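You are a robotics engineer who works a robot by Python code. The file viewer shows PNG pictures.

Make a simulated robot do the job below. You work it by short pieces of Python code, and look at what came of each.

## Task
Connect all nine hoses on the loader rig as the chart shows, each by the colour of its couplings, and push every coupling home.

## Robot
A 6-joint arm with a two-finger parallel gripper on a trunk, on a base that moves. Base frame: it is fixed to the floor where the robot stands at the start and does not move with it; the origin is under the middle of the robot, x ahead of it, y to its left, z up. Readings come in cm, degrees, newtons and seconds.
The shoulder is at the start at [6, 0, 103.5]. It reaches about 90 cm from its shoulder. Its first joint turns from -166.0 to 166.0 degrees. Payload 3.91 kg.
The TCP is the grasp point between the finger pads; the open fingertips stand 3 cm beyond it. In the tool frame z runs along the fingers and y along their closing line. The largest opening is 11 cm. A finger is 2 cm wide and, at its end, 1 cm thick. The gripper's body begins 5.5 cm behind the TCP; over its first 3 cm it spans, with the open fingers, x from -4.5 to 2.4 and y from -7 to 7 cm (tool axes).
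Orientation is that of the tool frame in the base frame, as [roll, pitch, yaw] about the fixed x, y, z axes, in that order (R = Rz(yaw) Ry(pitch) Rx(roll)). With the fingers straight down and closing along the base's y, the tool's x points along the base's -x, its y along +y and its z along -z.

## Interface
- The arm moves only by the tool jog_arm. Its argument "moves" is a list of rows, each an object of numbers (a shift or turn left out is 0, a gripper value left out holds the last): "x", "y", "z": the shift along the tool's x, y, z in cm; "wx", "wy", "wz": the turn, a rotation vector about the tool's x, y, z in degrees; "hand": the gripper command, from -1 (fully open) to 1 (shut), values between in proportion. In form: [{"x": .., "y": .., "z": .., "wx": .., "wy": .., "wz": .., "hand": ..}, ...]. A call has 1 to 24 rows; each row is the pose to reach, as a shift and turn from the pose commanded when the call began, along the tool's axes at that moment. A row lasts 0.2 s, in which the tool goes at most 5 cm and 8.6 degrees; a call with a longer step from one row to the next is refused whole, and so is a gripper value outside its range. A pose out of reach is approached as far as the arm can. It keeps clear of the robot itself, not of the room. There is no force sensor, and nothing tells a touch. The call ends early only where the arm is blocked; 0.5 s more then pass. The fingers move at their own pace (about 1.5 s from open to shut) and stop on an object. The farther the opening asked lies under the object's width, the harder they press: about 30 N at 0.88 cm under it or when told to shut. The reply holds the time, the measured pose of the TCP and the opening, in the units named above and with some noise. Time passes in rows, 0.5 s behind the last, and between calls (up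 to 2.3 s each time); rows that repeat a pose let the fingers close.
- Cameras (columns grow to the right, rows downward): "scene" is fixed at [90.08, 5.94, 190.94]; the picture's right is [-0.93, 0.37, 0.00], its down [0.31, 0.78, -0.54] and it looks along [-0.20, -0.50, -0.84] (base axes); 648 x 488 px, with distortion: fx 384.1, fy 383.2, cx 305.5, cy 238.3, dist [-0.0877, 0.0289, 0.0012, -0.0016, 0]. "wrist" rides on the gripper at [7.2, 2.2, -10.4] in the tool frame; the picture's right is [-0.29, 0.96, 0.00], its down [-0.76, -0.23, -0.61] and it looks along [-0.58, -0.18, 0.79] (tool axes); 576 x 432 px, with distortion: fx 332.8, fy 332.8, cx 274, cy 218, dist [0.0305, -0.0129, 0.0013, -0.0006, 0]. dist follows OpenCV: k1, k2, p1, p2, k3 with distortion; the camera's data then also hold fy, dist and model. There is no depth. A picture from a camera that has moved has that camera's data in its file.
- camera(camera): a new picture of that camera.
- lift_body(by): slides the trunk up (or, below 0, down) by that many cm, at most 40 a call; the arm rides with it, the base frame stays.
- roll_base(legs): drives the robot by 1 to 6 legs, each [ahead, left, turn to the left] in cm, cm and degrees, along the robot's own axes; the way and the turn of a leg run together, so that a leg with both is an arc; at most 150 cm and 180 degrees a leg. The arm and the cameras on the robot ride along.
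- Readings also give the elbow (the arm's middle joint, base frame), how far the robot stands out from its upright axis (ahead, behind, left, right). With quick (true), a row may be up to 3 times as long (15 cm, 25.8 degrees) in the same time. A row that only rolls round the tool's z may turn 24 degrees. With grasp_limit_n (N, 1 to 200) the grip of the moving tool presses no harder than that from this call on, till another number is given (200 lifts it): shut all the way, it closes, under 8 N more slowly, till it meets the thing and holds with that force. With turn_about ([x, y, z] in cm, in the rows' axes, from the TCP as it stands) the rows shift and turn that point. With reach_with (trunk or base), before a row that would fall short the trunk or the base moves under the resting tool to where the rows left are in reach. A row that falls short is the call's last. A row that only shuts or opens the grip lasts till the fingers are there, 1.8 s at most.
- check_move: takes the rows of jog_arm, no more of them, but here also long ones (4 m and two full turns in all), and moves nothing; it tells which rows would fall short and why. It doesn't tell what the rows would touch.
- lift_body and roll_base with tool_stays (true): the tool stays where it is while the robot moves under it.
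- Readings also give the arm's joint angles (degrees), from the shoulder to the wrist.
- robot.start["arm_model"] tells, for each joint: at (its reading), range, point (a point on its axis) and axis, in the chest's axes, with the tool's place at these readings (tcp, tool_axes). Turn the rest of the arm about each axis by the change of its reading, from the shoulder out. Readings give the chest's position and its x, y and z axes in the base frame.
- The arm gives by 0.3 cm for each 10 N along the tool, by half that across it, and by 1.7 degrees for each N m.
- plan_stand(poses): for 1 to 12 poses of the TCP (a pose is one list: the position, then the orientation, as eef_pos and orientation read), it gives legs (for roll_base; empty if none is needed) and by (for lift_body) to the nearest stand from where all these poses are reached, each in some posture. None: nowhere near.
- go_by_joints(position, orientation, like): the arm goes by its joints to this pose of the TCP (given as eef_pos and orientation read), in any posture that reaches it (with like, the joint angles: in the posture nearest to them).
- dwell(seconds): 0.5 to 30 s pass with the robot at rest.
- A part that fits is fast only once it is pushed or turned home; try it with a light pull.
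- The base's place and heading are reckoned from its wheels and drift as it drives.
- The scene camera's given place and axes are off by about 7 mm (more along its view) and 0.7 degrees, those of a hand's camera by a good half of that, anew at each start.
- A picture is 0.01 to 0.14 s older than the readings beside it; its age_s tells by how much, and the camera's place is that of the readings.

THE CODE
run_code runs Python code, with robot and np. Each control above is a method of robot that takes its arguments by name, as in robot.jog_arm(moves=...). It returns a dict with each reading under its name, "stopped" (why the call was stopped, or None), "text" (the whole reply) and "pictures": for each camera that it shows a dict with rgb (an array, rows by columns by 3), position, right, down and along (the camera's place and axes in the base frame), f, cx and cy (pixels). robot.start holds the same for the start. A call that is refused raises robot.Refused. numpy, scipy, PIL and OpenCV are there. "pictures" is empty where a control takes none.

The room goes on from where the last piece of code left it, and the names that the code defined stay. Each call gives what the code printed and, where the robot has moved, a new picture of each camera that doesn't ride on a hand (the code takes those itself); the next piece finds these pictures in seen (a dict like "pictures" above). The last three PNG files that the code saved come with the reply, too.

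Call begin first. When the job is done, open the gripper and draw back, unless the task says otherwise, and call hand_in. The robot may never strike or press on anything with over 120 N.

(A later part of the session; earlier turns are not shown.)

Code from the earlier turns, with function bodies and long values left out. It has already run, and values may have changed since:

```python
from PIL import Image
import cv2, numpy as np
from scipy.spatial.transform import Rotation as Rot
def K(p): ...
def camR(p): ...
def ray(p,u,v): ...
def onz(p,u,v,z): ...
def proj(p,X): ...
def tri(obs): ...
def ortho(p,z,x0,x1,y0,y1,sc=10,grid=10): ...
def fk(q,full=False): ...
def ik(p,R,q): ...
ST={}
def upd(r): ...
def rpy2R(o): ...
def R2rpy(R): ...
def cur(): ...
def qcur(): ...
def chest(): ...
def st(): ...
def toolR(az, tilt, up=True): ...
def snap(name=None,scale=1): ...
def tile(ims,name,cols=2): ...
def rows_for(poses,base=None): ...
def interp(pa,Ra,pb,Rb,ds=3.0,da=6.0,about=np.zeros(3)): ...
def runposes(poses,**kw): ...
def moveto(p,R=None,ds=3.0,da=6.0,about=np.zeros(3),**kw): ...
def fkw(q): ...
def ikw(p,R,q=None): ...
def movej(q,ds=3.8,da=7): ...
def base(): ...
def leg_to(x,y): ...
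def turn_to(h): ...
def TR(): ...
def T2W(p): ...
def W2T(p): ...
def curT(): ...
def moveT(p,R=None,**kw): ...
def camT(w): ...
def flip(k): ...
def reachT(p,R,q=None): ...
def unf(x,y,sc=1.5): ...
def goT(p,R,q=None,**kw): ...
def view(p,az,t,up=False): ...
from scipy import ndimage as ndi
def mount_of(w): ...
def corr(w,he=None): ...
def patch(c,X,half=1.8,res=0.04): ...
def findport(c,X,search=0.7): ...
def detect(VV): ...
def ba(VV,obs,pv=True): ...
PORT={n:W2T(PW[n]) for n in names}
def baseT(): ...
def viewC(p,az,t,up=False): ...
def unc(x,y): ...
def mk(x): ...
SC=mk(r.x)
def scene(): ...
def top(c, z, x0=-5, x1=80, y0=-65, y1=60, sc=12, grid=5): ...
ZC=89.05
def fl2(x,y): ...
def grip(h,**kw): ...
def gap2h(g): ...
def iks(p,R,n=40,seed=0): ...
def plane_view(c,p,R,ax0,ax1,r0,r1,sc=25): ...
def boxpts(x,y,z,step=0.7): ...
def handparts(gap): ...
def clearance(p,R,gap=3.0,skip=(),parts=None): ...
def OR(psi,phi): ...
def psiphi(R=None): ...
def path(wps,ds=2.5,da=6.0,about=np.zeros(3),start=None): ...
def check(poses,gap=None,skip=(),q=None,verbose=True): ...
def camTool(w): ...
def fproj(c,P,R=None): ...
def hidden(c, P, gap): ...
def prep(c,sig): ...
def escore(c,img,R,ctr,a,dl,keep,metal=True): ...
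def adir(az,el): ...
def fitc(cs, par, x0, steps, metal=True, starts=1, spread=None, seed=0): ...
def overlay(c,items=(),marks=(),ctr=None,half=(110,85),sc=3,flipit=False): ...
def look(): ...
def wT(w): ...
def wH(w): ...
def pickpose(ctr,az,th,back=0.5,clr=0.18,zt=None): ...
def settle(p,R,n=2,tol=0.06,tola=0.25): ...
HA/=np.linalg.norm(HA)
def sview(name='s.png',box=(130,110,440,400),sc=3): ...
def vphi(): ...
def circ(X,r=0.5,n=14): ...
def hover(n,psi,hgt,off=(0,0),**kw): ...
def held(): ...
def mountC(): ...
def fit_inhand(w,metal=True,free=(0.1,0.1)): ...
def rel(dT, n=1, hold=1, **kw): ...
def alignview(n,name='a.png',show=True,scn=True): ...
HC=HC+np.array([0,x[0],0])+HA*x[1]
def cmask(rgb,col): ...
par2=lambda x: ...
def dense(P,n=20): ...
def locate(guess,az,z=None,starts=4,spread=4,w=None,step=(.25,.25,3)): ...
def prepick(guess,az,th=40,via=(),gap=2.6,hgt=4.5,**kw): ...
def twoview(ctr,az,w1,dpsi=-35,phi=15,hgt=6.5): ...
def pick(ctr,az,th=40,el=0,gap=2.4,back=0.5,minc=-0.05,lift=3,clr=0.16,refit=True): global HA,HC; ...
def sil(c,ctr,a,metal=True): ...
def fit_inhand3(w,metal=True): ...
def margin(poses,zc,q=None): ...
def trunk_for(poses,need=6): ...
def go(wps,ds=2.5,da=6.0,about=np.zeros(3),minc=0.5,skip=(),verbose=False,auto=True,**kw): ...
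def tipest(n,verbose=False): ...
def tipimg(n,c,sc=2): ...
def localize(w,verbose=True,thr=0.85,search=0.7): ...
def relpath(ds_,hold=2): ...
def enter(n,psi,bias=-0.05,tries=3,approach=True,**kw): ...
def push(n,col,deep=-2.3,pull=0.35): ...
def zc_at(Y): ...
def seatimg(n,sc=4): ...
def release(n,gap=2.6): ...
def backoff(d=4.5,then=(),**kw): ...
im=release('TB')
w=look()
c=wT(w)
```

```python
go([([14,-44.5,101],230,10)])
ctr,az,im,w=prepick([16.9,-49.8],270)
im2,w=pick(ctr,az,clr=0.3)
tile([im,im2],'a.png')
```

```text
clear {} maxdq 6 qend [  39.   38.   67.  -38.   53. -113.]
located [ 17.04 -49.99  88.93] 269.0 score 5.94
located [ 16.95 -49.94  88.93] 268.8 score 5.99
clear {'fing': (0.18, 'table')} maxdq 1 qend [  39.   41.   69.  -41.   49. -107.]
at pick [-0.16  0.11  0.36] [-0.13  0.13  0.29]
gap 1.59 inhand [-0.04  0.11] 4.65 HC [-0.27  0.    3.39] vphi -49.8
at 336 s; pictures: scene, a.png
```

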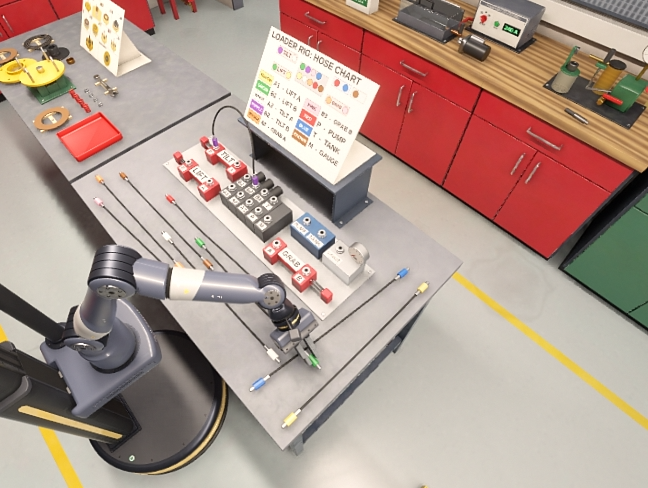

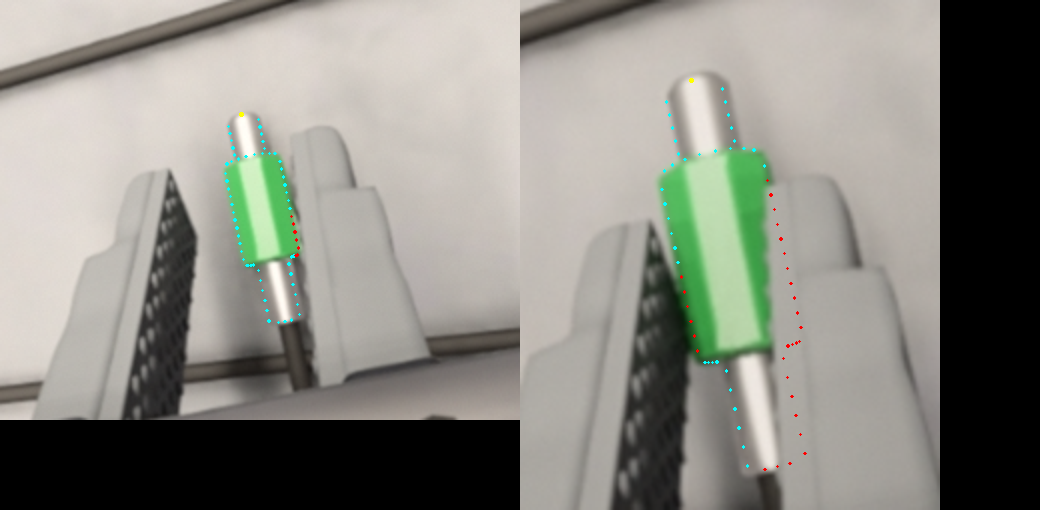

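```python
def posenow():
    w=look(); c=wT(w); mp,mR=mountC(); Rc=camR(c)@mR.T; pc=c['position']-Rc@mp; pr,Rr=curT()
    return (pc+pr)/2,Rot.from_matrix([Rr,Rc]).mean().as_matrix(),w
def pick(ctr,az,th=40,el=0,gap=2.4,back=0.5,minc=-0.05,lift=3,clr=0.18,refit=True,skip=()):
    global HC,HA
    if abs(ST['finger_gap']-gap)>0.1: grip(gap2h(gap))
    p=pickpose(ctr,az,th,back,clr)[0]; up=np.array([0,0,1.5])
    go([(p+up,az,th)],ds=1.5,minc=minc,skip=skip); upd(robot.dwell(seconds=0.5))
    if refit:
        c2,az2,_,_=locate(ctr,az,z=ctr[2],starts=1,step=(.1,.1,1.5))
        if np.linalg.norm(c2-ctr)>0.6 or abs(az2-az)>8: raise RuntimeError('coupling moved or bad fit')
        ctr,az=c2,az2; p=pickpose(ctr,az,th,back,clr)[0]
    go([(p+[0,0,0.35],az,th)],ds=0.5,minc=minc,skip=skip); upd(robot.dwell(seconds=0.5))
    print(' clear at pick',{k:v for k,v in clearance(p,OR(az,th),gap,skip).items() if v[0]<1.5})
    pg,Rg,w=posenow(); rel(p-pg,2,2); pg,Rg,w=posenow()
    if pg[2]-p[2]>0.1: rel([0,0,p[2]-pg[2]],1,2); pg,Rg,w=posenow()
    grip(1); upd(robot.dwell(seconds=0.5)); pg2,Rg2,w=posenow(); print(' at pick',pg-p,pg2-p); pg=(pg+pg2)/2
    HC=Rg2.T@(ctr-pg); HC[1]=0; HA=Rg2.T@adir(az,el); HA[1]=0; HA/=np.linalg.norm(HA)
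    rel([0,0,lift],3,2); w=look(); x,sc=fit_inhand(w,False); HC=HC+HA*x[1]
    print(' gap',ST['finger_gap'],'inhand',x,round(sc,2),'HC',HC,'vphi',round(vphi(),1),'fit3',fit_inhand3(w,False)[0])
    return overlay(wH(w),[(HC,HA)],half=(70,85),sc=2),w
rel([0,0,-2.95],4,2); grip(gap2h(2.4))
im2,w=pick(np.array([16.95,-49.94,88.93]),268.8)
go([([17,-42,100],270,25),([17,-20,112],270,-20),([18,-6,118],270,-50)],about=HC,verbose=True); upd(robot.dwell(seconds=2))
tile([im2,sview(None,(130,130,370,400),2)],'a.png')
```

```text
located [ 17.04 -50.16  88.93] 267.1 score 5.75
 clear at pick {'fing': (0.06, 'table')}
 at pick [ 0.02 -0.04 -0.09] [ 0.   -0.01 -0.06]
 gap 1.58 inhand [-0.04 -0.1 ] 5.53 HC [-0.18  0.    2.78] vphi -49.9 fit3 [ 0.03  0.01 -4.23]
trunk 92.5 -8.8 -> 114.0 17.0
clear {} maxdq 7 qend [  27.   30.   79.   42.   98. -124.]
at 356 s; pictures: scene, a.png
```

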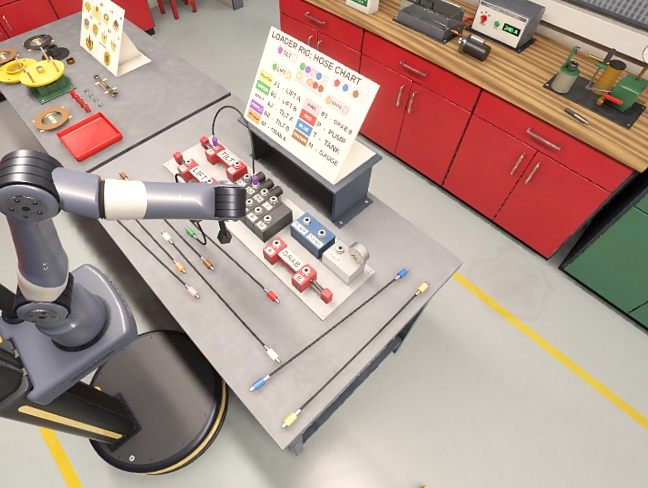

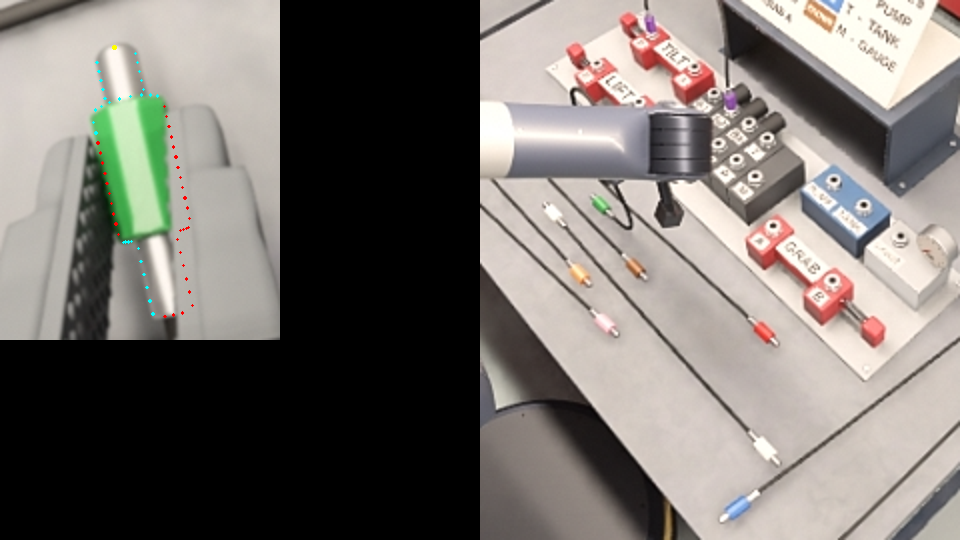

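```python
go([([19,0,129],265,-50)],about=HC,verbose=True); upd(robot.dwell(seconds=2)); w=look()
tile([Image.fromarray(flip(w)),sview(None,(110,110,300,300),3)],'a.png')
```

```text
clear {} maxdq 3 qend [  21.   21.   73.   48.  101. -104.]
at 360 s; pictures: scene, a.png
```

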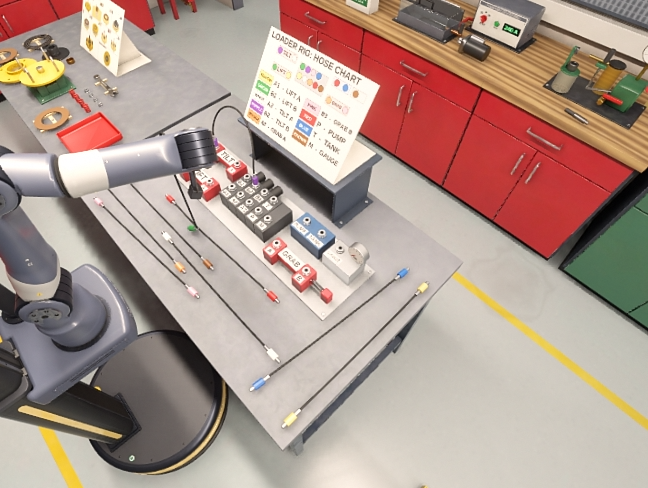

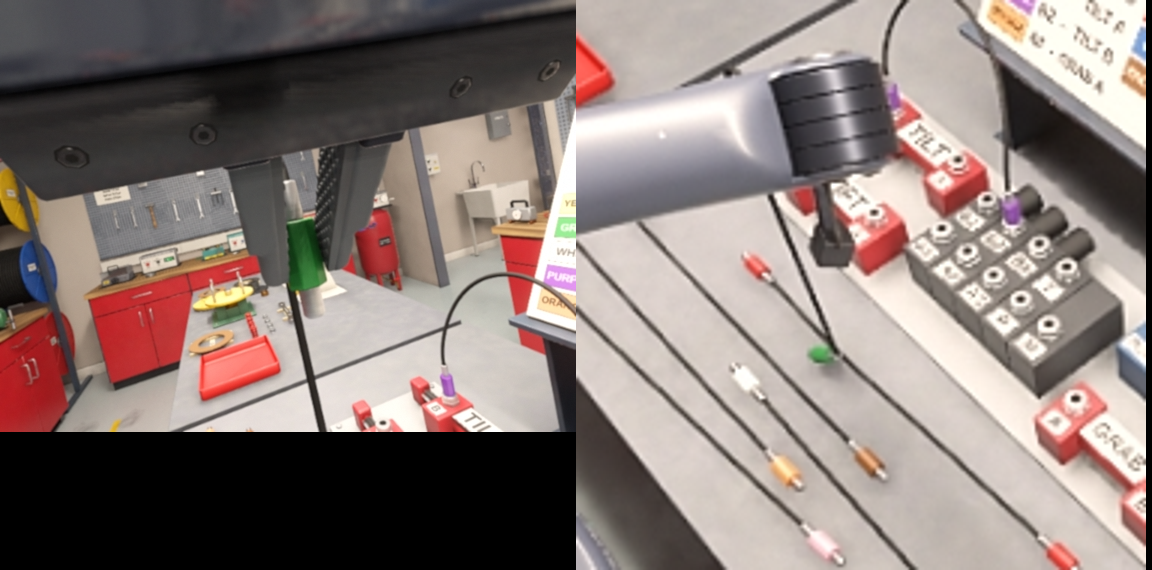

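```python
i1=sview(None,(165,190,225,250),8)
go([([20,3,136],260,-50)],about=HC,verbose=True); upd(robot.dwell(seconds=2))
i2=sview(None,(160,180,220,240),8); upd(robot.dwell(seconds=1.3)); i3=sview(None,(160,180,220,240),8)
tile([i1,i2,i3],'a.png',3)
```

```text
clear {} maxdq 4 qend [ 17.  18.  65.  51. 102. -90.]
at 365 s; pictures: scene, a.png
```

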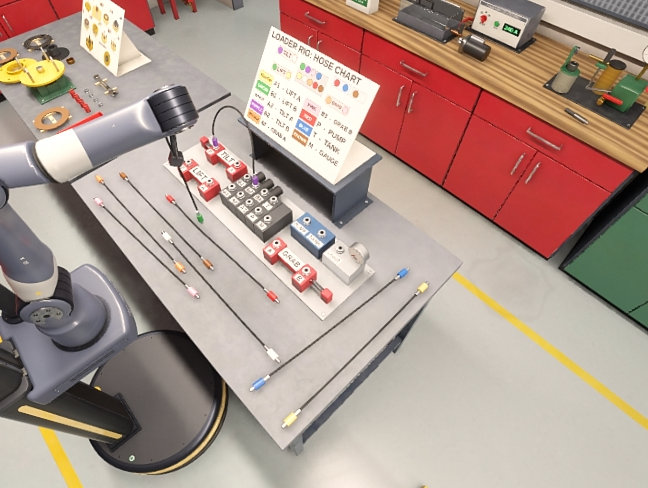

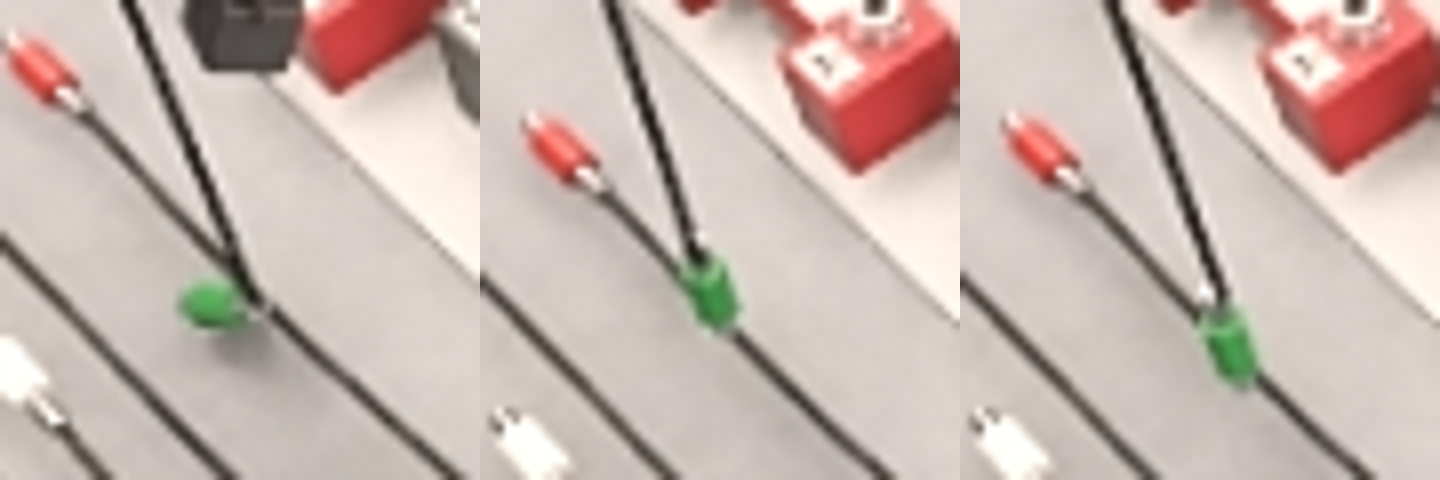

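```python
for z in (93,95,97): print(onz(SC,200.5,218,z))
print(held()[0])
go([([24,33,136],255,-50)],about=HC,ds=1.5,verbose=True); upd(robot.dwell(seconds=3))
i1=sview(None,(100,110,260,270),3); c=scene()
m=cmask(c['rgb'],'green'); m[:110]=0; m[:,230:]=0; m[260:]=0; m[:,:110]=0
lab,n=ndi.label(m)
for i in range(1,n+1):
    ys,xs=np.where(lab==i); print(len(ys),xs.mean(),ys.mean(),[onz(SC,xs.mean(),ys.mean(),z) for z in (93,95,97)])
i1.save('a.png')
```

```text
[22.19  8.06 93.  ]
[21.68  6.49 95.  ]
[21.18  4.92 97.  ]
[ 20.07   2.86 136.23]
clear {} maxdq 2 qend [-24.  23.  58.  41.  69. -58.]
27 160.8148148148148 165.8148148148148 [array([25.28, 38.17, 93.  ]), array([24.71, 36.  , 95.  ]), array([24.15, 33.82, 97.  ])]
at 376 s; pictures: scene, a.png
```

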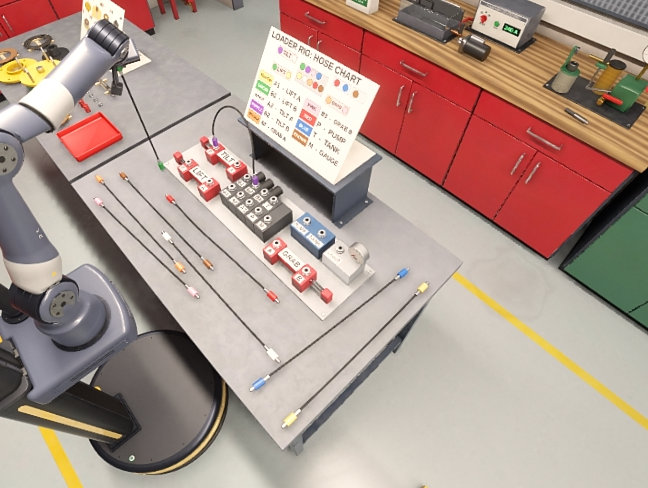

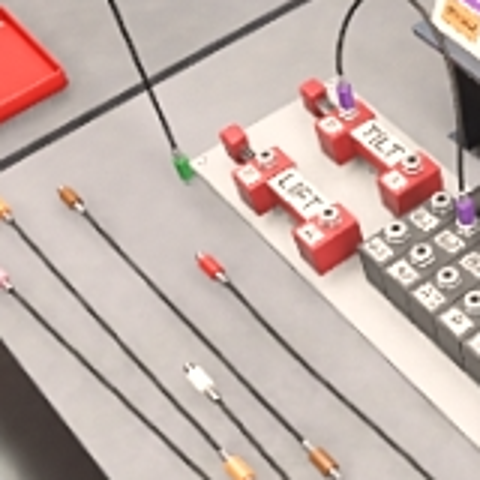

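```python
go([([24,35,133.5],258,-50),([24.3,22,131],265,-35),([24.5,8,123],270,-15),([24.5,-5,110],270,10),([24.5,-13,97],270,35),([24.5,-16,91],270,40)],about=HC,ds=2,verbose=True)
upd(robot.dwell(seconds=0.5)); ct,a=held(); rel([0,0,zc_at(0)+0.08-ct[2]],4,2); grip(gap2h(2.3)); rel([0,0,6],4,1)
go([([12,-30,104],230,20)]); upd(robot.dwell(seconds=0.5))
top(scene(),ZC,-5,60,-62,60,sc=9).save('a.png')
```

```text
clear {'fing': (1.69, 'plate')} maxdq 4 qend [ -2.  55.  85. -53.  54. -52.]
at 393 s; pictures: scene, a.png
```

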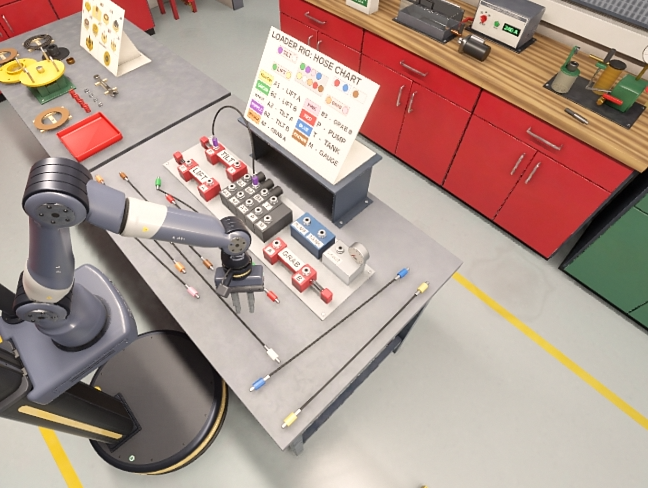

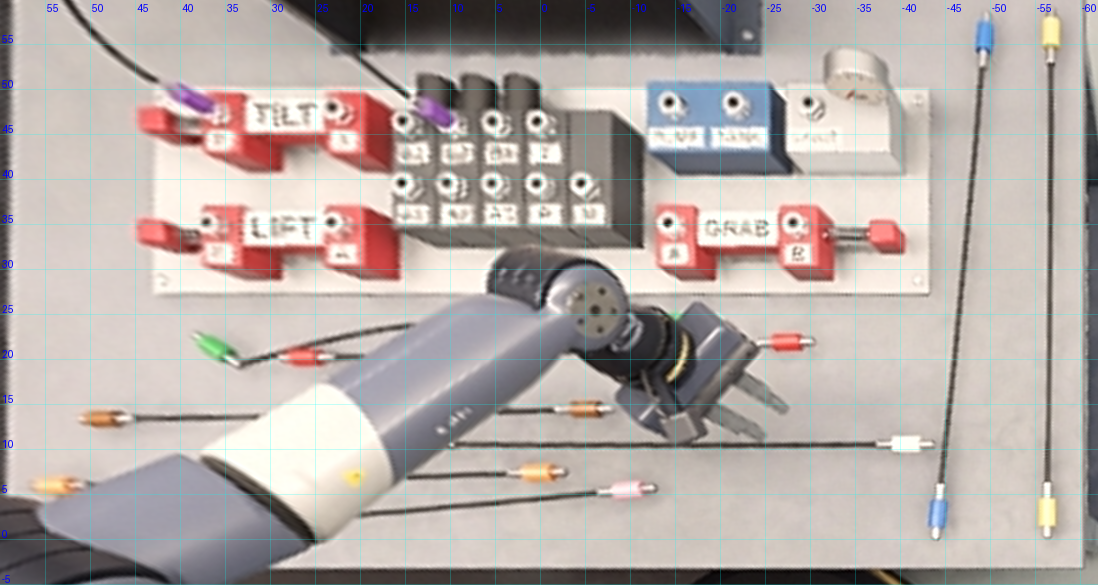

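```python
ctr,az,im,w=prepick([3.0,-44.1],175)
im2,w=pick(ctr,az)
tile([im,im2],'a.png')
```

```text
clear {} maxdq 5 qend [ 46.  67.  53. -26.  91. -36.]
located [  2.92 -44.03  88.93] 173.3 score 5.27
located [  2.98 -44.13  88.93] 173.1 score 5.41
 clear at pick {'fing': (0.06, 'table')}
 at pick [ 0.01 -0.01 -0.05] [0.02 0.05 0.07]
 gap 1.57 inhand [-0.02  0.01] 5.67 HC [-0.1   0.    2.94] vphi -50.3 fit3 [-0.05 -0.01 -3.91]
at 404 s; pictures: scene, a.png
```

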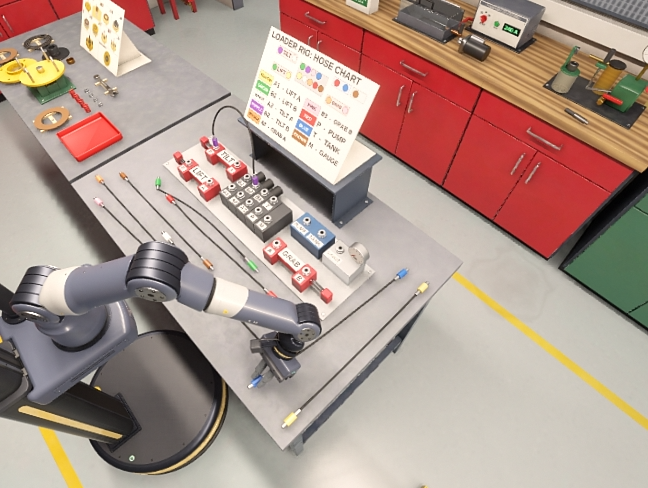

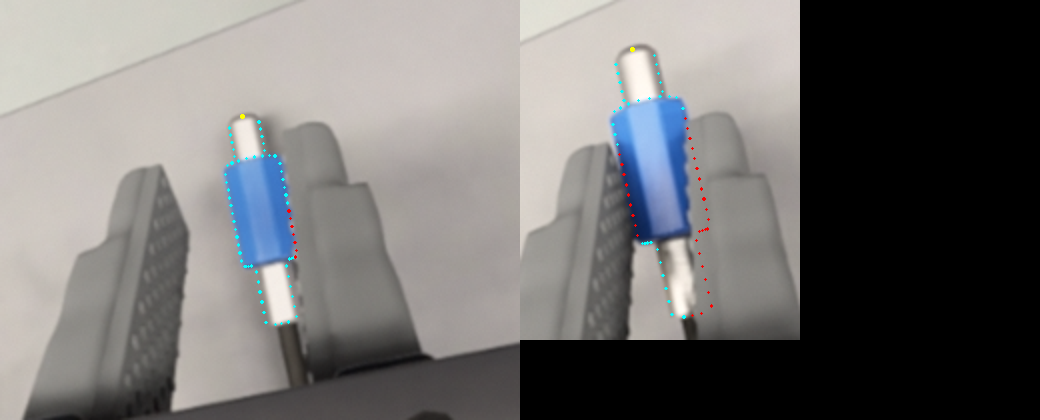

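```python
def blobs(col,c=None,box=(60,60,470,460),zs=(ZC,),minn=6):
    c=c or scene(); m=cmask(c['rgb'],col); mm=np.zeros_like(m); mm[box[1]:box[3],box[0]:box[2]]=1; lab,n=ndi.label(m&mm); out=[]
    for i in range(1,n+1):
        ys,xs=np.where(lab==i)
        if minn<=len(ys)<130:
            P=[onz(SC,xs.mean(),ys.mean(),z) for z in zs]
            if -8<P[0][0]<60 and abs(P[0][1])<65: print(col,len(ys),round(xs.mean(),1),round(ys.mean(),1),*P); out.append(P[0])
    return out
go([([9,-47,102],178,20),([14,-49,118],185,-25),([22,-49,131],190,-50)],about=HC,ds=2,verbose=True)
go([([23,-49,139],190,-50),([12,-50,139],190,-50)],about=HC,ds=1.0,verbose=True); upd(robot.dwell(seconds=3))
blobs('blue',zs=(93,96,99)); sview('a.png',(180,200,440,440),2);
```

```text
clear {} maxdq 4 qend [ 60.  46.  31.  47.  85. -68.]
trunk 113.8 -99 -> 114.0 -99
IK problem at 7 21 [ 20.6  -49.4  139.93] [ 59.63  56.01  -0.33  47.38  99.25 -52.54]
clear {} maxdq 27 qend [ 70.  44.  21.  51. 100. -65.]
Traceback (most recent call last):
  File "code63", line 11, in <module>
    go([([23,-49,139],190,-50),([12,-50,139],190,-50)],about=HC,ds=1.0,verbose=True); upd(robot.dwell(seconds=3))
    ~~^^^^^^^^^^^^^^^^^^^^^^^^^^^^^^^^^^^^^^^^^^^^^^^^^^^^^^^^^^^^^^^^^^^^^^^^^^^^^^
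  File "code51", line 24, in go
    raise RuntimeError('path refused')
RuntimeError: path refused
at 410 s; pictures: scene
```

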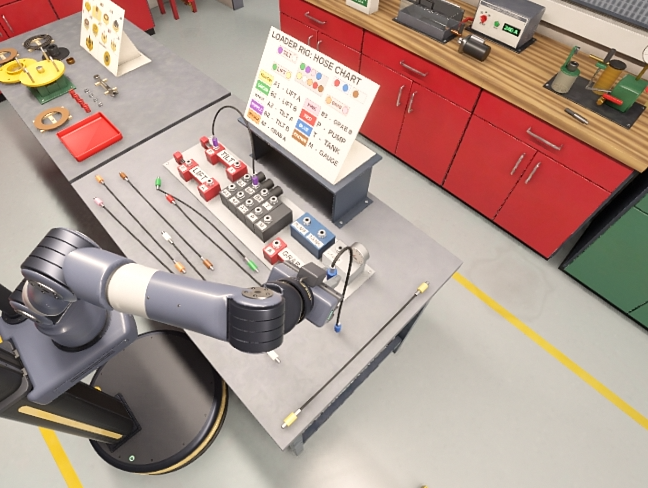

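```python
upd(robot.dwell(seconds=3)); w=look(); c=wT(w); print(held())
blobs('blue',zs=(90,93,96,99,102),box=(300,300,400,400))
tile([sview(None,(290,230,390,350),4),Image.fromarray(flip(w))],'a.png')
```

```text
(array([ 21.91, -48.97, 130.99]), array([-0.01, -0.  , -1.  ]))
blue 26 335.7 329.9 [ 27.7  -48.08  90.  ] [ 26.8  -48.73  93.  ] [ 25.91 -49.38  96.  ] [ 25.01 -50.03  99.  ] [ 24.12 -50.68 102.  ]
at 414 s; pictures: scene, a.png
```

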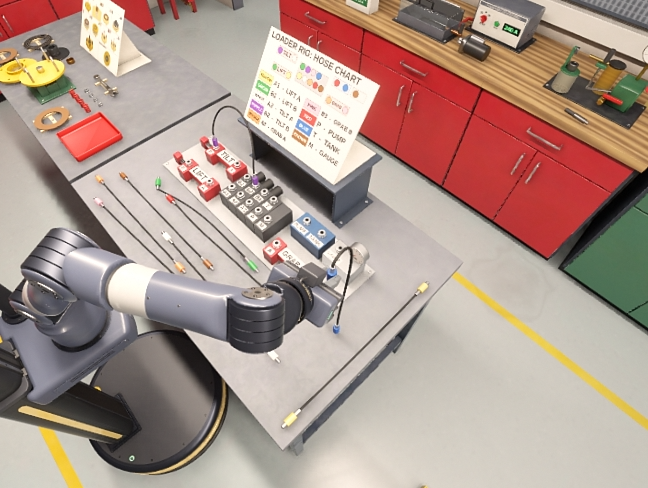

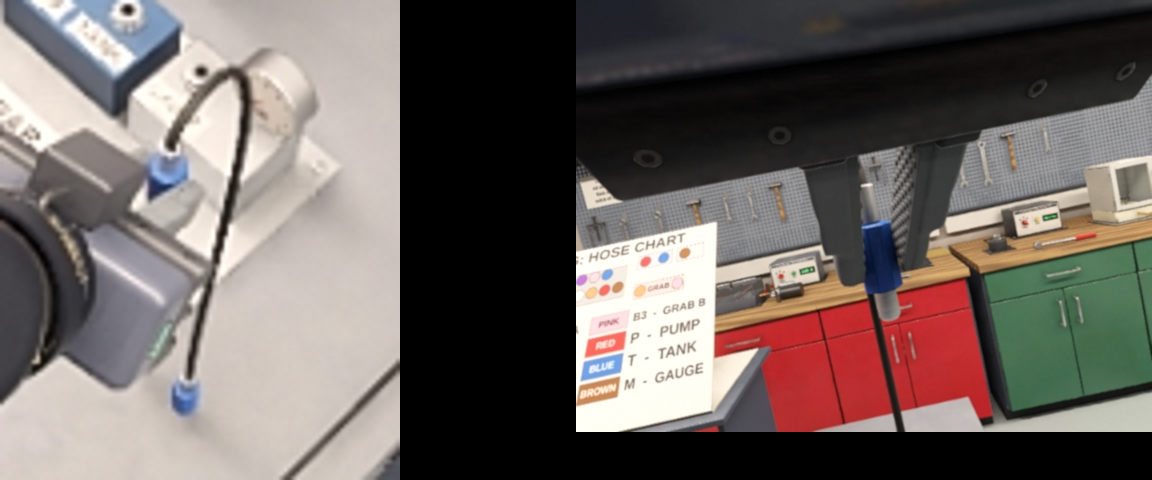

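```python
go([([20,-49,133.5],190,-50),([9,-50.5,133.5],190,-50)],about=HC,ds=0.7,verbose=True); upd(robot.dwell(seconds=3))
blobs('blue',zs=(92,95),box=(250,320,400,440))
def laypath(L,port,psi0,psi1,z0=133.5,zend=104):
    L=np.array(L,float); D=np.linalg.norm(PORT[port][:2]-L); u=(PORT[port][:2]-L)/D; out=[]
    prof=[(8,130.3),(18,127.5),(28,123.5),(38,117),(46,109.5),(53,102)]
    for d,z in prof:
        if d<D-3: out.append((np.r_[L+u*d,z],psi0+(psi1-psi0)*d/D,vphi()))
    out.append((np.r_[PORT[port][:2],max(zend,np.interp(D,*zip(*prof)))],psi1,vphi()))
    return out
wp=laypath([13.5,-50.5],'T',190,188); print(wp)
go(wp,about=HC,ds=1.5,verbose=True); upd(robot.dwell(seconds=1))
sview('a.png',(180,130,400,400),3);
```

```text
clear {} maxdq 1 qend [ 73.  39.  38.  50.  95. -77.]
blue 27 281.7 322.6 [ 17.87 -36.73  92.  ] [ 17.25 -37.73  95.  ]
blue 13 304.3 368.9 [ 13.67 -50.29  92.  ] [ 13.18 -50.89  95.  ]
[(array([ 17.82, -43.77, 130.3 ]), np.float64(189.7065185700567), np.float64(-50.308869192430656)), (array([ 23.22, -35.35, 127.5 ]), np.float64(189.33966678262755), np.float64(-50.308869192430656)), (array([ 28.62, -26.93, 123.5 ]), np.float64(188.9728149951984), np.float64(-50.308869192430656)), (array([ 34.01, -18.51, 117.  ]), np.float64(188.60596320776926), np.float64(-50.308869192430656)), (array([ 38.33, -11.78, 109.5 ]), np.float64(188.31248177782595), np.float64(-50.308869192430656)), (array([ 42.93,  -4.61, 104.  ]), 188, np.float64(-50.308869192430656))]
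trunk 113.8 3.2 -> 108.0 6.2
clear {} maxdq 4 qend [  5.  39.  82.  48.  15. -57.]
at 435 s; pictures: scene, a.png
```

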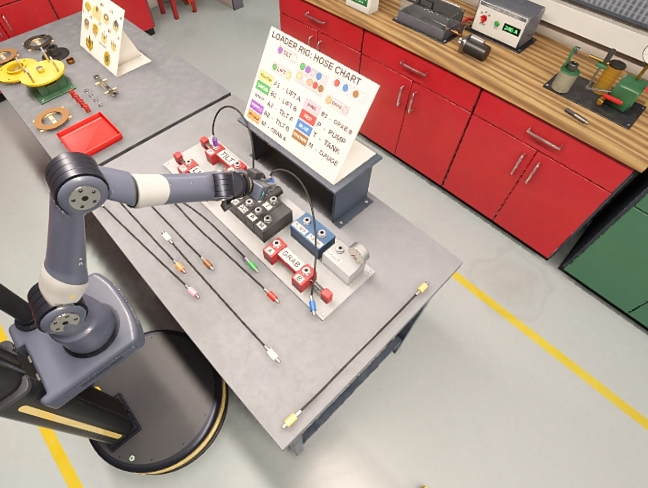

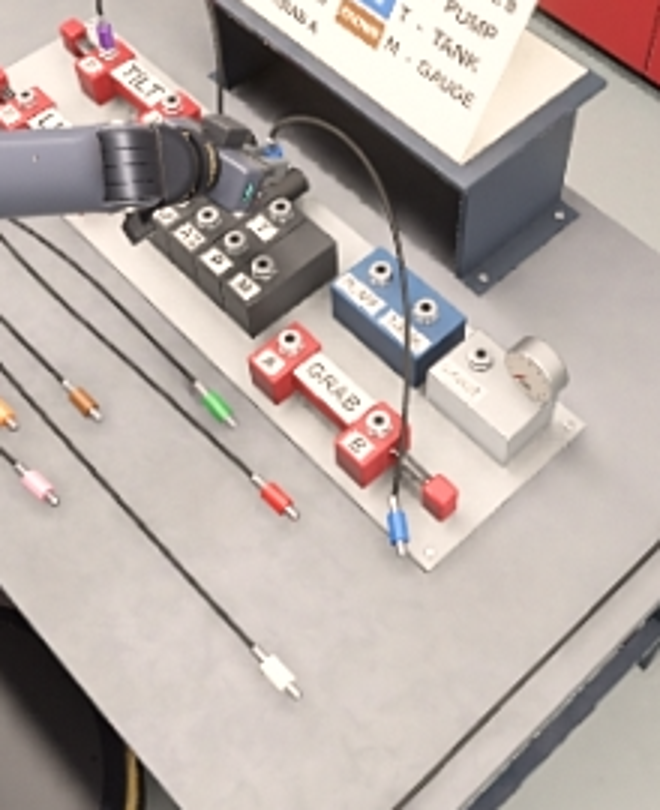

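```python
def trunk(z):
    d=z-chest()[0][2]
    if abs(d)>2: upd(robot.lift_body(by=float(d),tool_stays=True))
def plug(n,col,psi,tz=93,**kw):
    if tz: trunk(tz)
    ok,ims=enter(n,psi,**kw)
    if ok: ok,i2=push(n,col); ims+=i2
    if ok: ims.append(release(n).resize((324,360)))
    print(n,'OK' if ok else 'FAILED'); return ok,ims
def row(ims,name='a.png'):
    o=Image.new('RGB',(sum(i.size[0] for i in ims),max(i.size[1] for i in ims))); x=0
    for i in ims: o.paste(i,(x,0)); x+=i.size[0]
    if o.size[0]>1950: o=o.resize((1950,int(o.size[1]*1950/o.size[0])),Image.LANCZOS)
    o.save(name)
ok,ims=plug('T','blue',188); row(ims)
```

```text
clear {} maxdq 2 qend [  6.  31.  73.  25.  29. -32.]
loc ['M', 'B3', 'T'] [-0.09  0.04 -0.06] hover [-0.1  -0.03  0.76] [ 0.09 -0.06  0.75]
loc ['M', 'B3', 'T'] [-0.09 -0.05 -0.06] low [ 0.03 -0.09  0.61] [ 0.1  -0.19  0.69]
loc ['P', 'M'] [-0.12 -0.02 -0.01] try 0 [-0.02 -0.01 -0.24] [ 0.02  0.   -0.32]
pushed [-0.09  0.   -1.48] [ 0.06  0.05 -1.55] gap 1.57 slip [-0.04 -0.01]
pulled [-0.1  -0.   -1.45] [-0.09  0.02 -1.38]
T OK
at 448 s; pictures: scene, a.png
```

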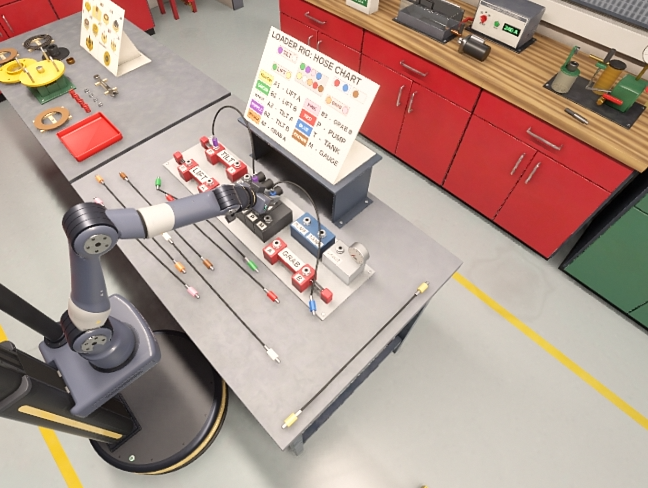

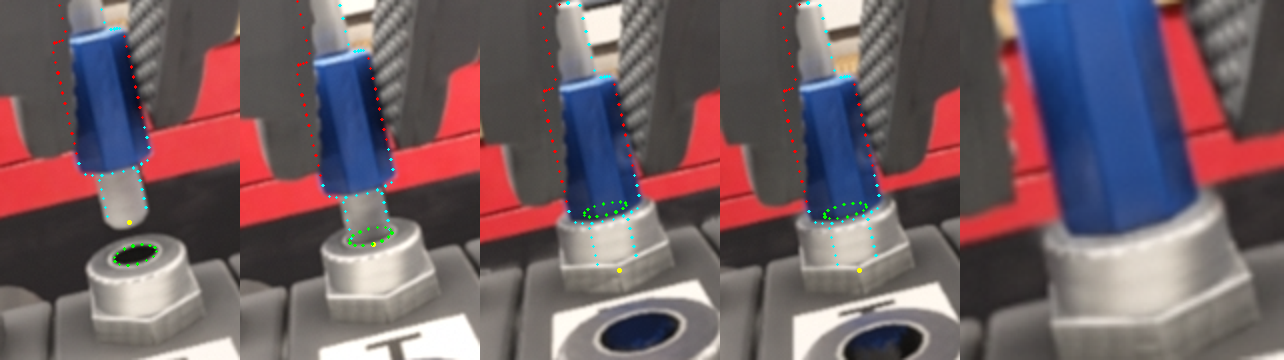

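```python
backoff(then=[([22,-8,110],190,-30),([19,-34,100],190,-15)])
w1=look(); g=blobs('blue',box=(280,280,340,330),zs=(89.6,))
go([([21,-42,99],250,10)],verbose=True); upd(robot.dwell(seconds=0.5)); w2=look()
cs=[wT(w1),wT(w2)]
x,sc=fitc(cs,par2,[g[0][0],g[0][1],225,89.6,-10],[.2,.2,5,.15,5],metal=False,starts=8,spread=3); print(x,sc)
row([overlay(c,[par2(x)],half=(130,110),sc=2) for c in cs])
```

```text
clear {} maxdq 5 qend [ 41.  31.  64.  12.  76. -55.]
blue 43 311.9 305.3 [ 28.19 -38.03  89.6 ]
clear {} maxdq 5 qend [  38.   47.   40.   -9.   90. -110.]
code26:46: RuntimeWarning: invalid value encountered in scalar divide
  return np.sum((Wt*np.sqrt(d+1))[keep])/np.sum(Wt[keep])
[ 28.19 -38.03 225.    89.6  -10.  ] nan
at 458 s; pictures: scene, a.png
```

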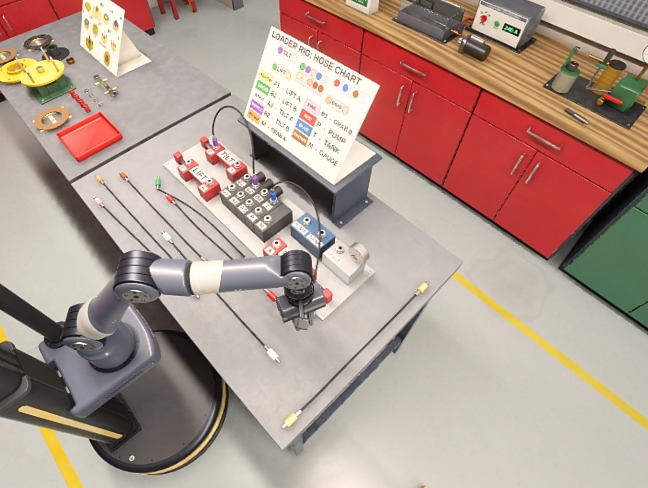

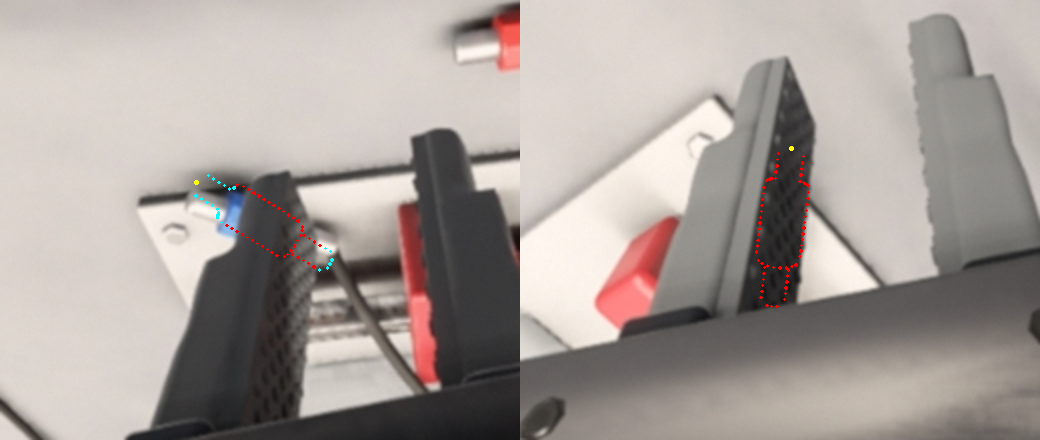

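```python
def viewat(X,psi,phi,off=(4,0,8),**kw):
    R=OR(psi,phi); go([(np.array(X,float)-R@np.array(off,float),psi,phi)],**kw); upd(robot.dwell(seconds=0.5)); return look()
X=np.array([28.3,-38.2,89.7])
w1=viewat(X,250,5,(3,0,10),verbose=True); w2=viewat(X,200,-25,(3,0,10),verbose=True)
cs=[wT(w1),wT(w2)]
x,sc=fitc(cs,par2,[28.4,-38.1,245,89.7,0],[.2,.2,4,.15,3],metal=False,starts=8,spread=3); print(x,sc)
row([overlay(c,[par2(x)],half=(130,110),sc=2) for c in cs])
```

```text
clear {} maxdq 4 qend [  29.   55.   25.   -5.   99. -102.]
clear {} maxdq 5 qend [ 43.  46.  42.  23.  81. -66.]
[ 28.08 -38.12 233.85  89.79  -0.02] 5.36251774430275
at 463 s; pictures: scene, a.png
```

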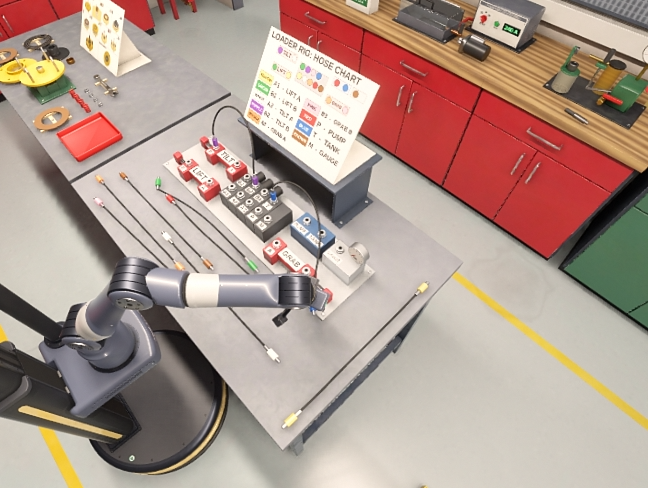

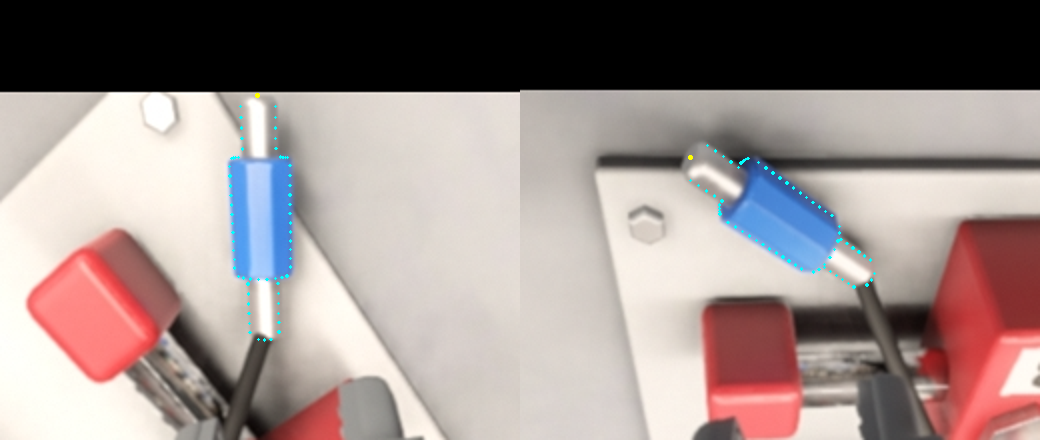

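```python
ctr=np.array([28.08,-38.12,89.75]); az=233.9
for th in (40,35,30,25):
    p=pickpose(ctr,az,th)[0]; R=OR(az,th); hc=R.T@(ctr-p)
    print(th,clearance(p,R,2.4))
    for psi in (200,220):
        R2=OR(psi,th-90); print('    ',psi,clearance(PORT['TANK']+[0,0,1.3]-R2@hc,R2,2.6))
```

```text
40 {'fing': (-1.18, 'GRABrod'), 'body': (-0.53, 'sGB'), 'cam': (5, ''), 'wrist': (2.7, 'sGB')}
     200 {'fing': (0.38, 'sTANK'), 'body': (4.33, 'dial'), 'cam': (3.73, 'sGB'), 'wrist': (5, '')}
     220 {'fing': (0.42, 'sTANK'), 'body': (1.79, 'dial'), 'cam': (3.47, 'sGB'), 'wrist': (5, '')}
35 {'fing': (-0.97, 'GRABrod'), 'body': (-0.45, 'sGB'), 'cam': (5, ''), 'wrist': (3.46, 'sGB')}
     200 {'fing': (0.39, 'sTANK'), 'body': (4.44, 'dial'), 'cam': (2.66, 'sGB'), 'wrist': (5, '')}
     220 {'fing': (0.4, 'sTANK'), 'body': (1.78, 'dial'), 'cam': (2.29, 'sGB'), 'wrist': (5, '')}
30 {'fing': (-0.9, 'GRABrod'), 'body': (-0.14, 'sGB'), 'cam': (5, ''), 'wrist': (4.29, 'sGB')}
     200 {'fing': (0.43, 'sTANK'), 'body': (4.57, 'dial'), 'cam': (1.57, 'GRAB'), 'wrist': (5, '')}
     220 {'fing': (0.43, 'sTANK'), 'body': (1.79, 'dial'), 'cam': (1.3, 'sGB'), 'wrist': (5, '')}
25 {'fing': (-0.85, 'GRABrod'), 'body': (0.49, 'sGB'), 'cam': (5, ''), 'wrist': (5, '')}
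     200 {'fing': (0.51, 'sTANK'), 'body': (4.16, 'gblock'), 'cam': (0.32, 'GRAB'), 'wrist': (4.88, 'sGB')}
     220 {'fing': (0.51, 'sTANK'), 'body': (1.84, 'dial'), 'cam': (0.32, 'GRAB'), 'wrist': (4.88, 'sGB')}
at 463 s; pictures: none, as the robot has not moved
```

```python
def vpick(ctr,az,th=0,fwd=0.3,gap=2.3,clr=0.25,psi=None,lift=2.5):
    global HC,HA
    psi=az if psi is None else psi
    if abs(ST['finger_gap']-gap)>0.1: grip(gap2h(gap))
    R=OR(psi,th); t=np.radians(th); tipc=ctr+adir(az,0)*fwd; tipc[2]=ctr[2]-0.8+clr+abs(np.sin(t)); p=tipc-3*R[:,2]
    go([(p+[0,0,6],psi,th),(p+[0,0,2],psi,th)],verbose=True); go([(p+[0,0,0.4],psi,th)],ds=0.6,minc=0,verbose=True); upd(robot.dwell(seconds=0.5))
    pg,Rg,w=posenow(); rel(p-pg,2,2); grip(1); pg,Rg,w=posenow(); print(' vpick',pg-p,'gap',ST['finger_gap'])
    HC=Rg.T@(ctr-pg); HC[1]=0; HA=Rg.T@adir(az,0); rel([0,0,lift],3,2)
    return overlay(wH(look()),[(HC,HA)],half=(80,85),sc=2)
def setdown(dest,psi,th,via=(),gap=2.4,up=5):
    d=np.array([dest[0],dest[1],zc_at(0)])
    go(list(via)+[(d+[0,0,2.5],psi,th),(d+[0,0,0.5],psi,th)],about=HC,ds=1.2,minc=0,verbose=True); upd(robot.dwell(seconds=0.5))
    pg,Rg,w=posenow(); rel(d+[0,0,0.03]-(pg+Rg@HC),2,2); grip(gap2h(gap)); rel([0,0,up],4,1)
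im=vpick(ctr,az,th=0,fwd=0.5)
setdown([19.5,-37.5],236,0,via=[([24,-39.5,92.3],236,0)])
ctr,az,im2,w=prepick([19.5,-37.5],236)
row([im,im2,sview(None,(230,150,390,350),2)])
```

```text
clear {'fing': (0.69, 'GRABrod')} maxdq 4 qend [ 35.  57.  29.   0.  94. -91.]
clear {'fing': (0.32, 'GRABrod')} maxdq 1 qend [ 35.  57.  31.   0.  91. -91.]
 vpick [ 0.04 -0.07 -0.15] gap 1.58
clear {'fing': (0.48, 'table')} maxdq 4 qend [ 40.  44.  57.   0.  79. -97.]
clear {} maxdq 6 qend [ 24.  45.  57. -40.  86. -76.]
located [ 21.58 -37.04  88.93] 177.1 score 4.96
at 480 s; pictures: scene, a.png
```

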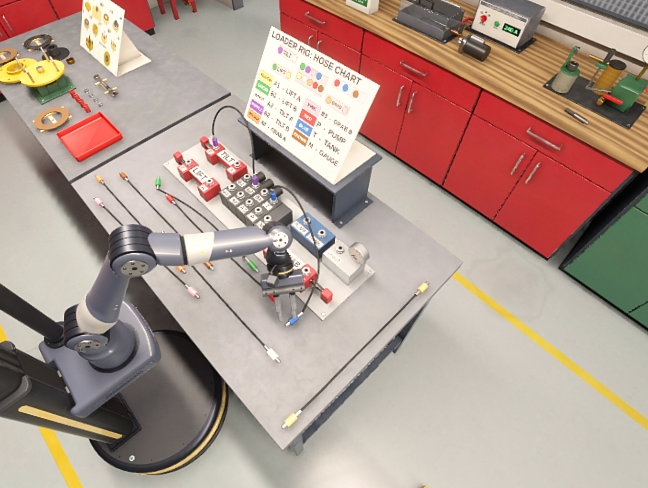

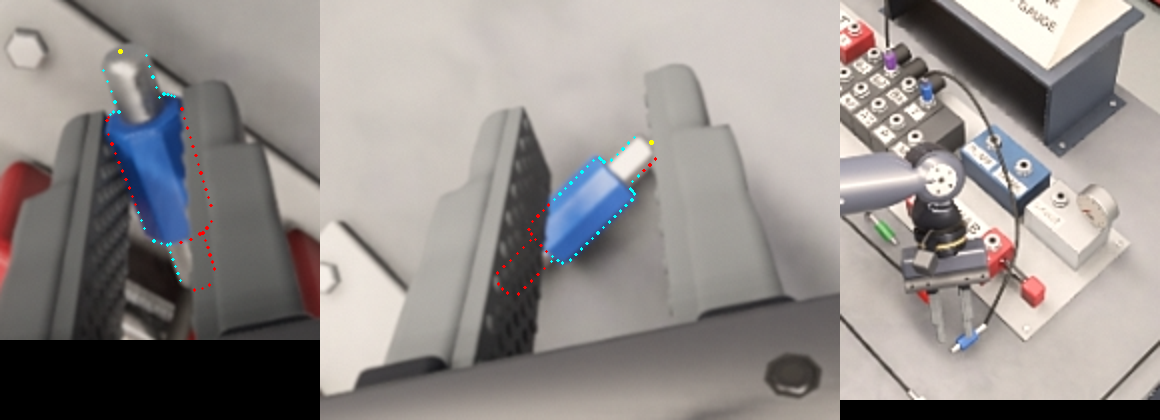

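```python
def thetas(ctr,az,port,psis):
    for th in (40,35,30):
        p=pickpose(ctr,az,th)[0]; R=OR(az,th); hc=R.T@(ctr-p)
        f=lambda d:{k:v for k,v in d.items() if v[0]<2 and k!='fing'}
        print(th,f(clearance(p,R,2.4)),'|',[(psi,f(clearance(PORT[port]+[0,0,1.3]-OR(psi,th-90)@hc,OR(psi,th-90),2.6))) for psi in psis])
thetas(ctr,az,'TANK',(190,210))
ctr,az,im,w=prepick(ctr,az,th=32)
row([im,Image.fromarray(w['rgb'])])
```

```text
40 {'body': (-0.1, 'GRAB')} | [(190, {}), (210, {})]
35 {'body': (0.48, 'GRAB')} | [(190, {}), (210, {})]
30 {'body': (1.14, 'GRAB')} | [(190, {'cam': (1.57, 'GRAB')}), (210, {'cam': (0.99, 'sGB')})]
trunk 93.2 -99 -> 114.0 5.5
clear {} maxdq 5 qend [ 31.  78.  24. -16. 105. -30.]
located [ 21.55 -37.2   88.93] 176.8 score 5.22
at 487 s; pictures: scene, a.png
```

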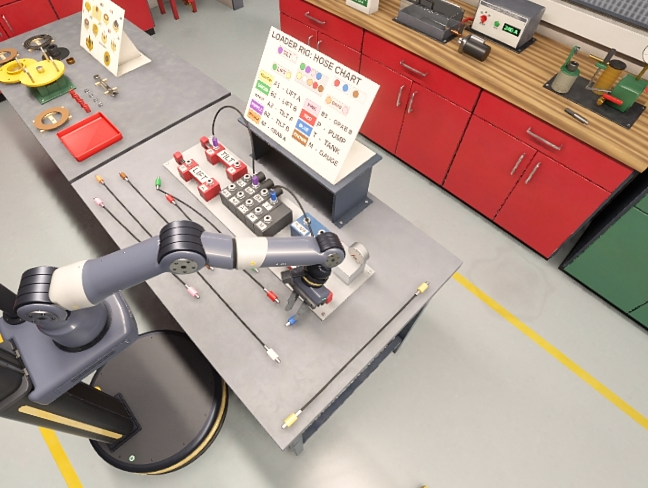

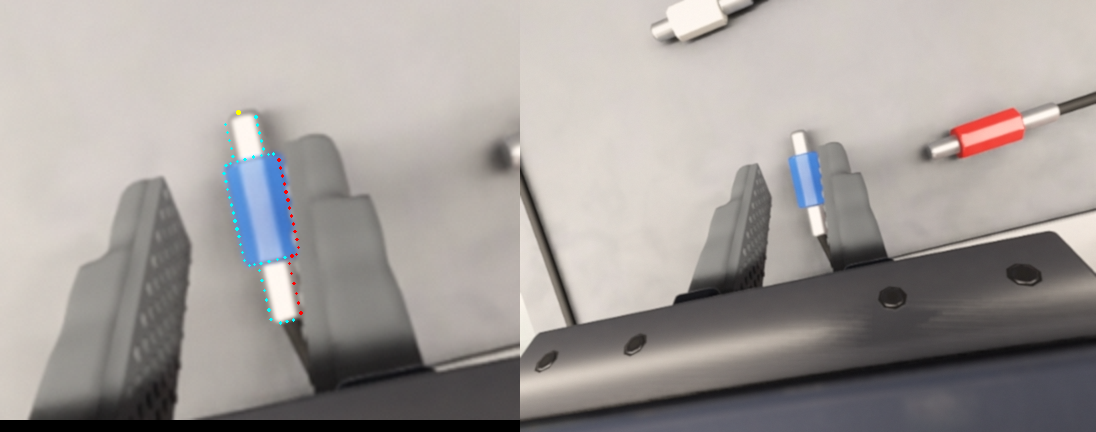

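```python
im,w=pick(ctr,az,th=33)
go([([23,-35,100],185,20),([28,-30,107],205,-30),([38,-26,107],210,vphi()),([45,-24.9,103],205,vphi())],about=HC,ds=2,verbose=True); upd(robot.dwell(seconds=1))
w=look(); print(fit_inhand3(w,False))
row([im,sview(None,(210,110,390,310),2),Image.fromarray(flip(w))])
```

```text
located [ 21.53 -37.16  88.93] 175.6 score 5.06
 clear at pick {'fing': (0.06, 'table'), 'body': (0.69, 'GRAB')}
 at pick [ 0.02 -0.09 -0.12] [ 0.07 -0.06 -0.12]
 gap 1.6 inhand [-0.01 -0.06] 5.15 HC [0.04 0.   2.8 ] vphi -57.0 fit3 [-0.06 -0.04  2.73]
clear {} maxdq 7 qend [ 31.  61.  56.  68.  50. -99.]
(array([-0.26, -0.05, -2.55]), np.float64(4.853520997365316))
at 501 s; pictures: scene, a.png
```

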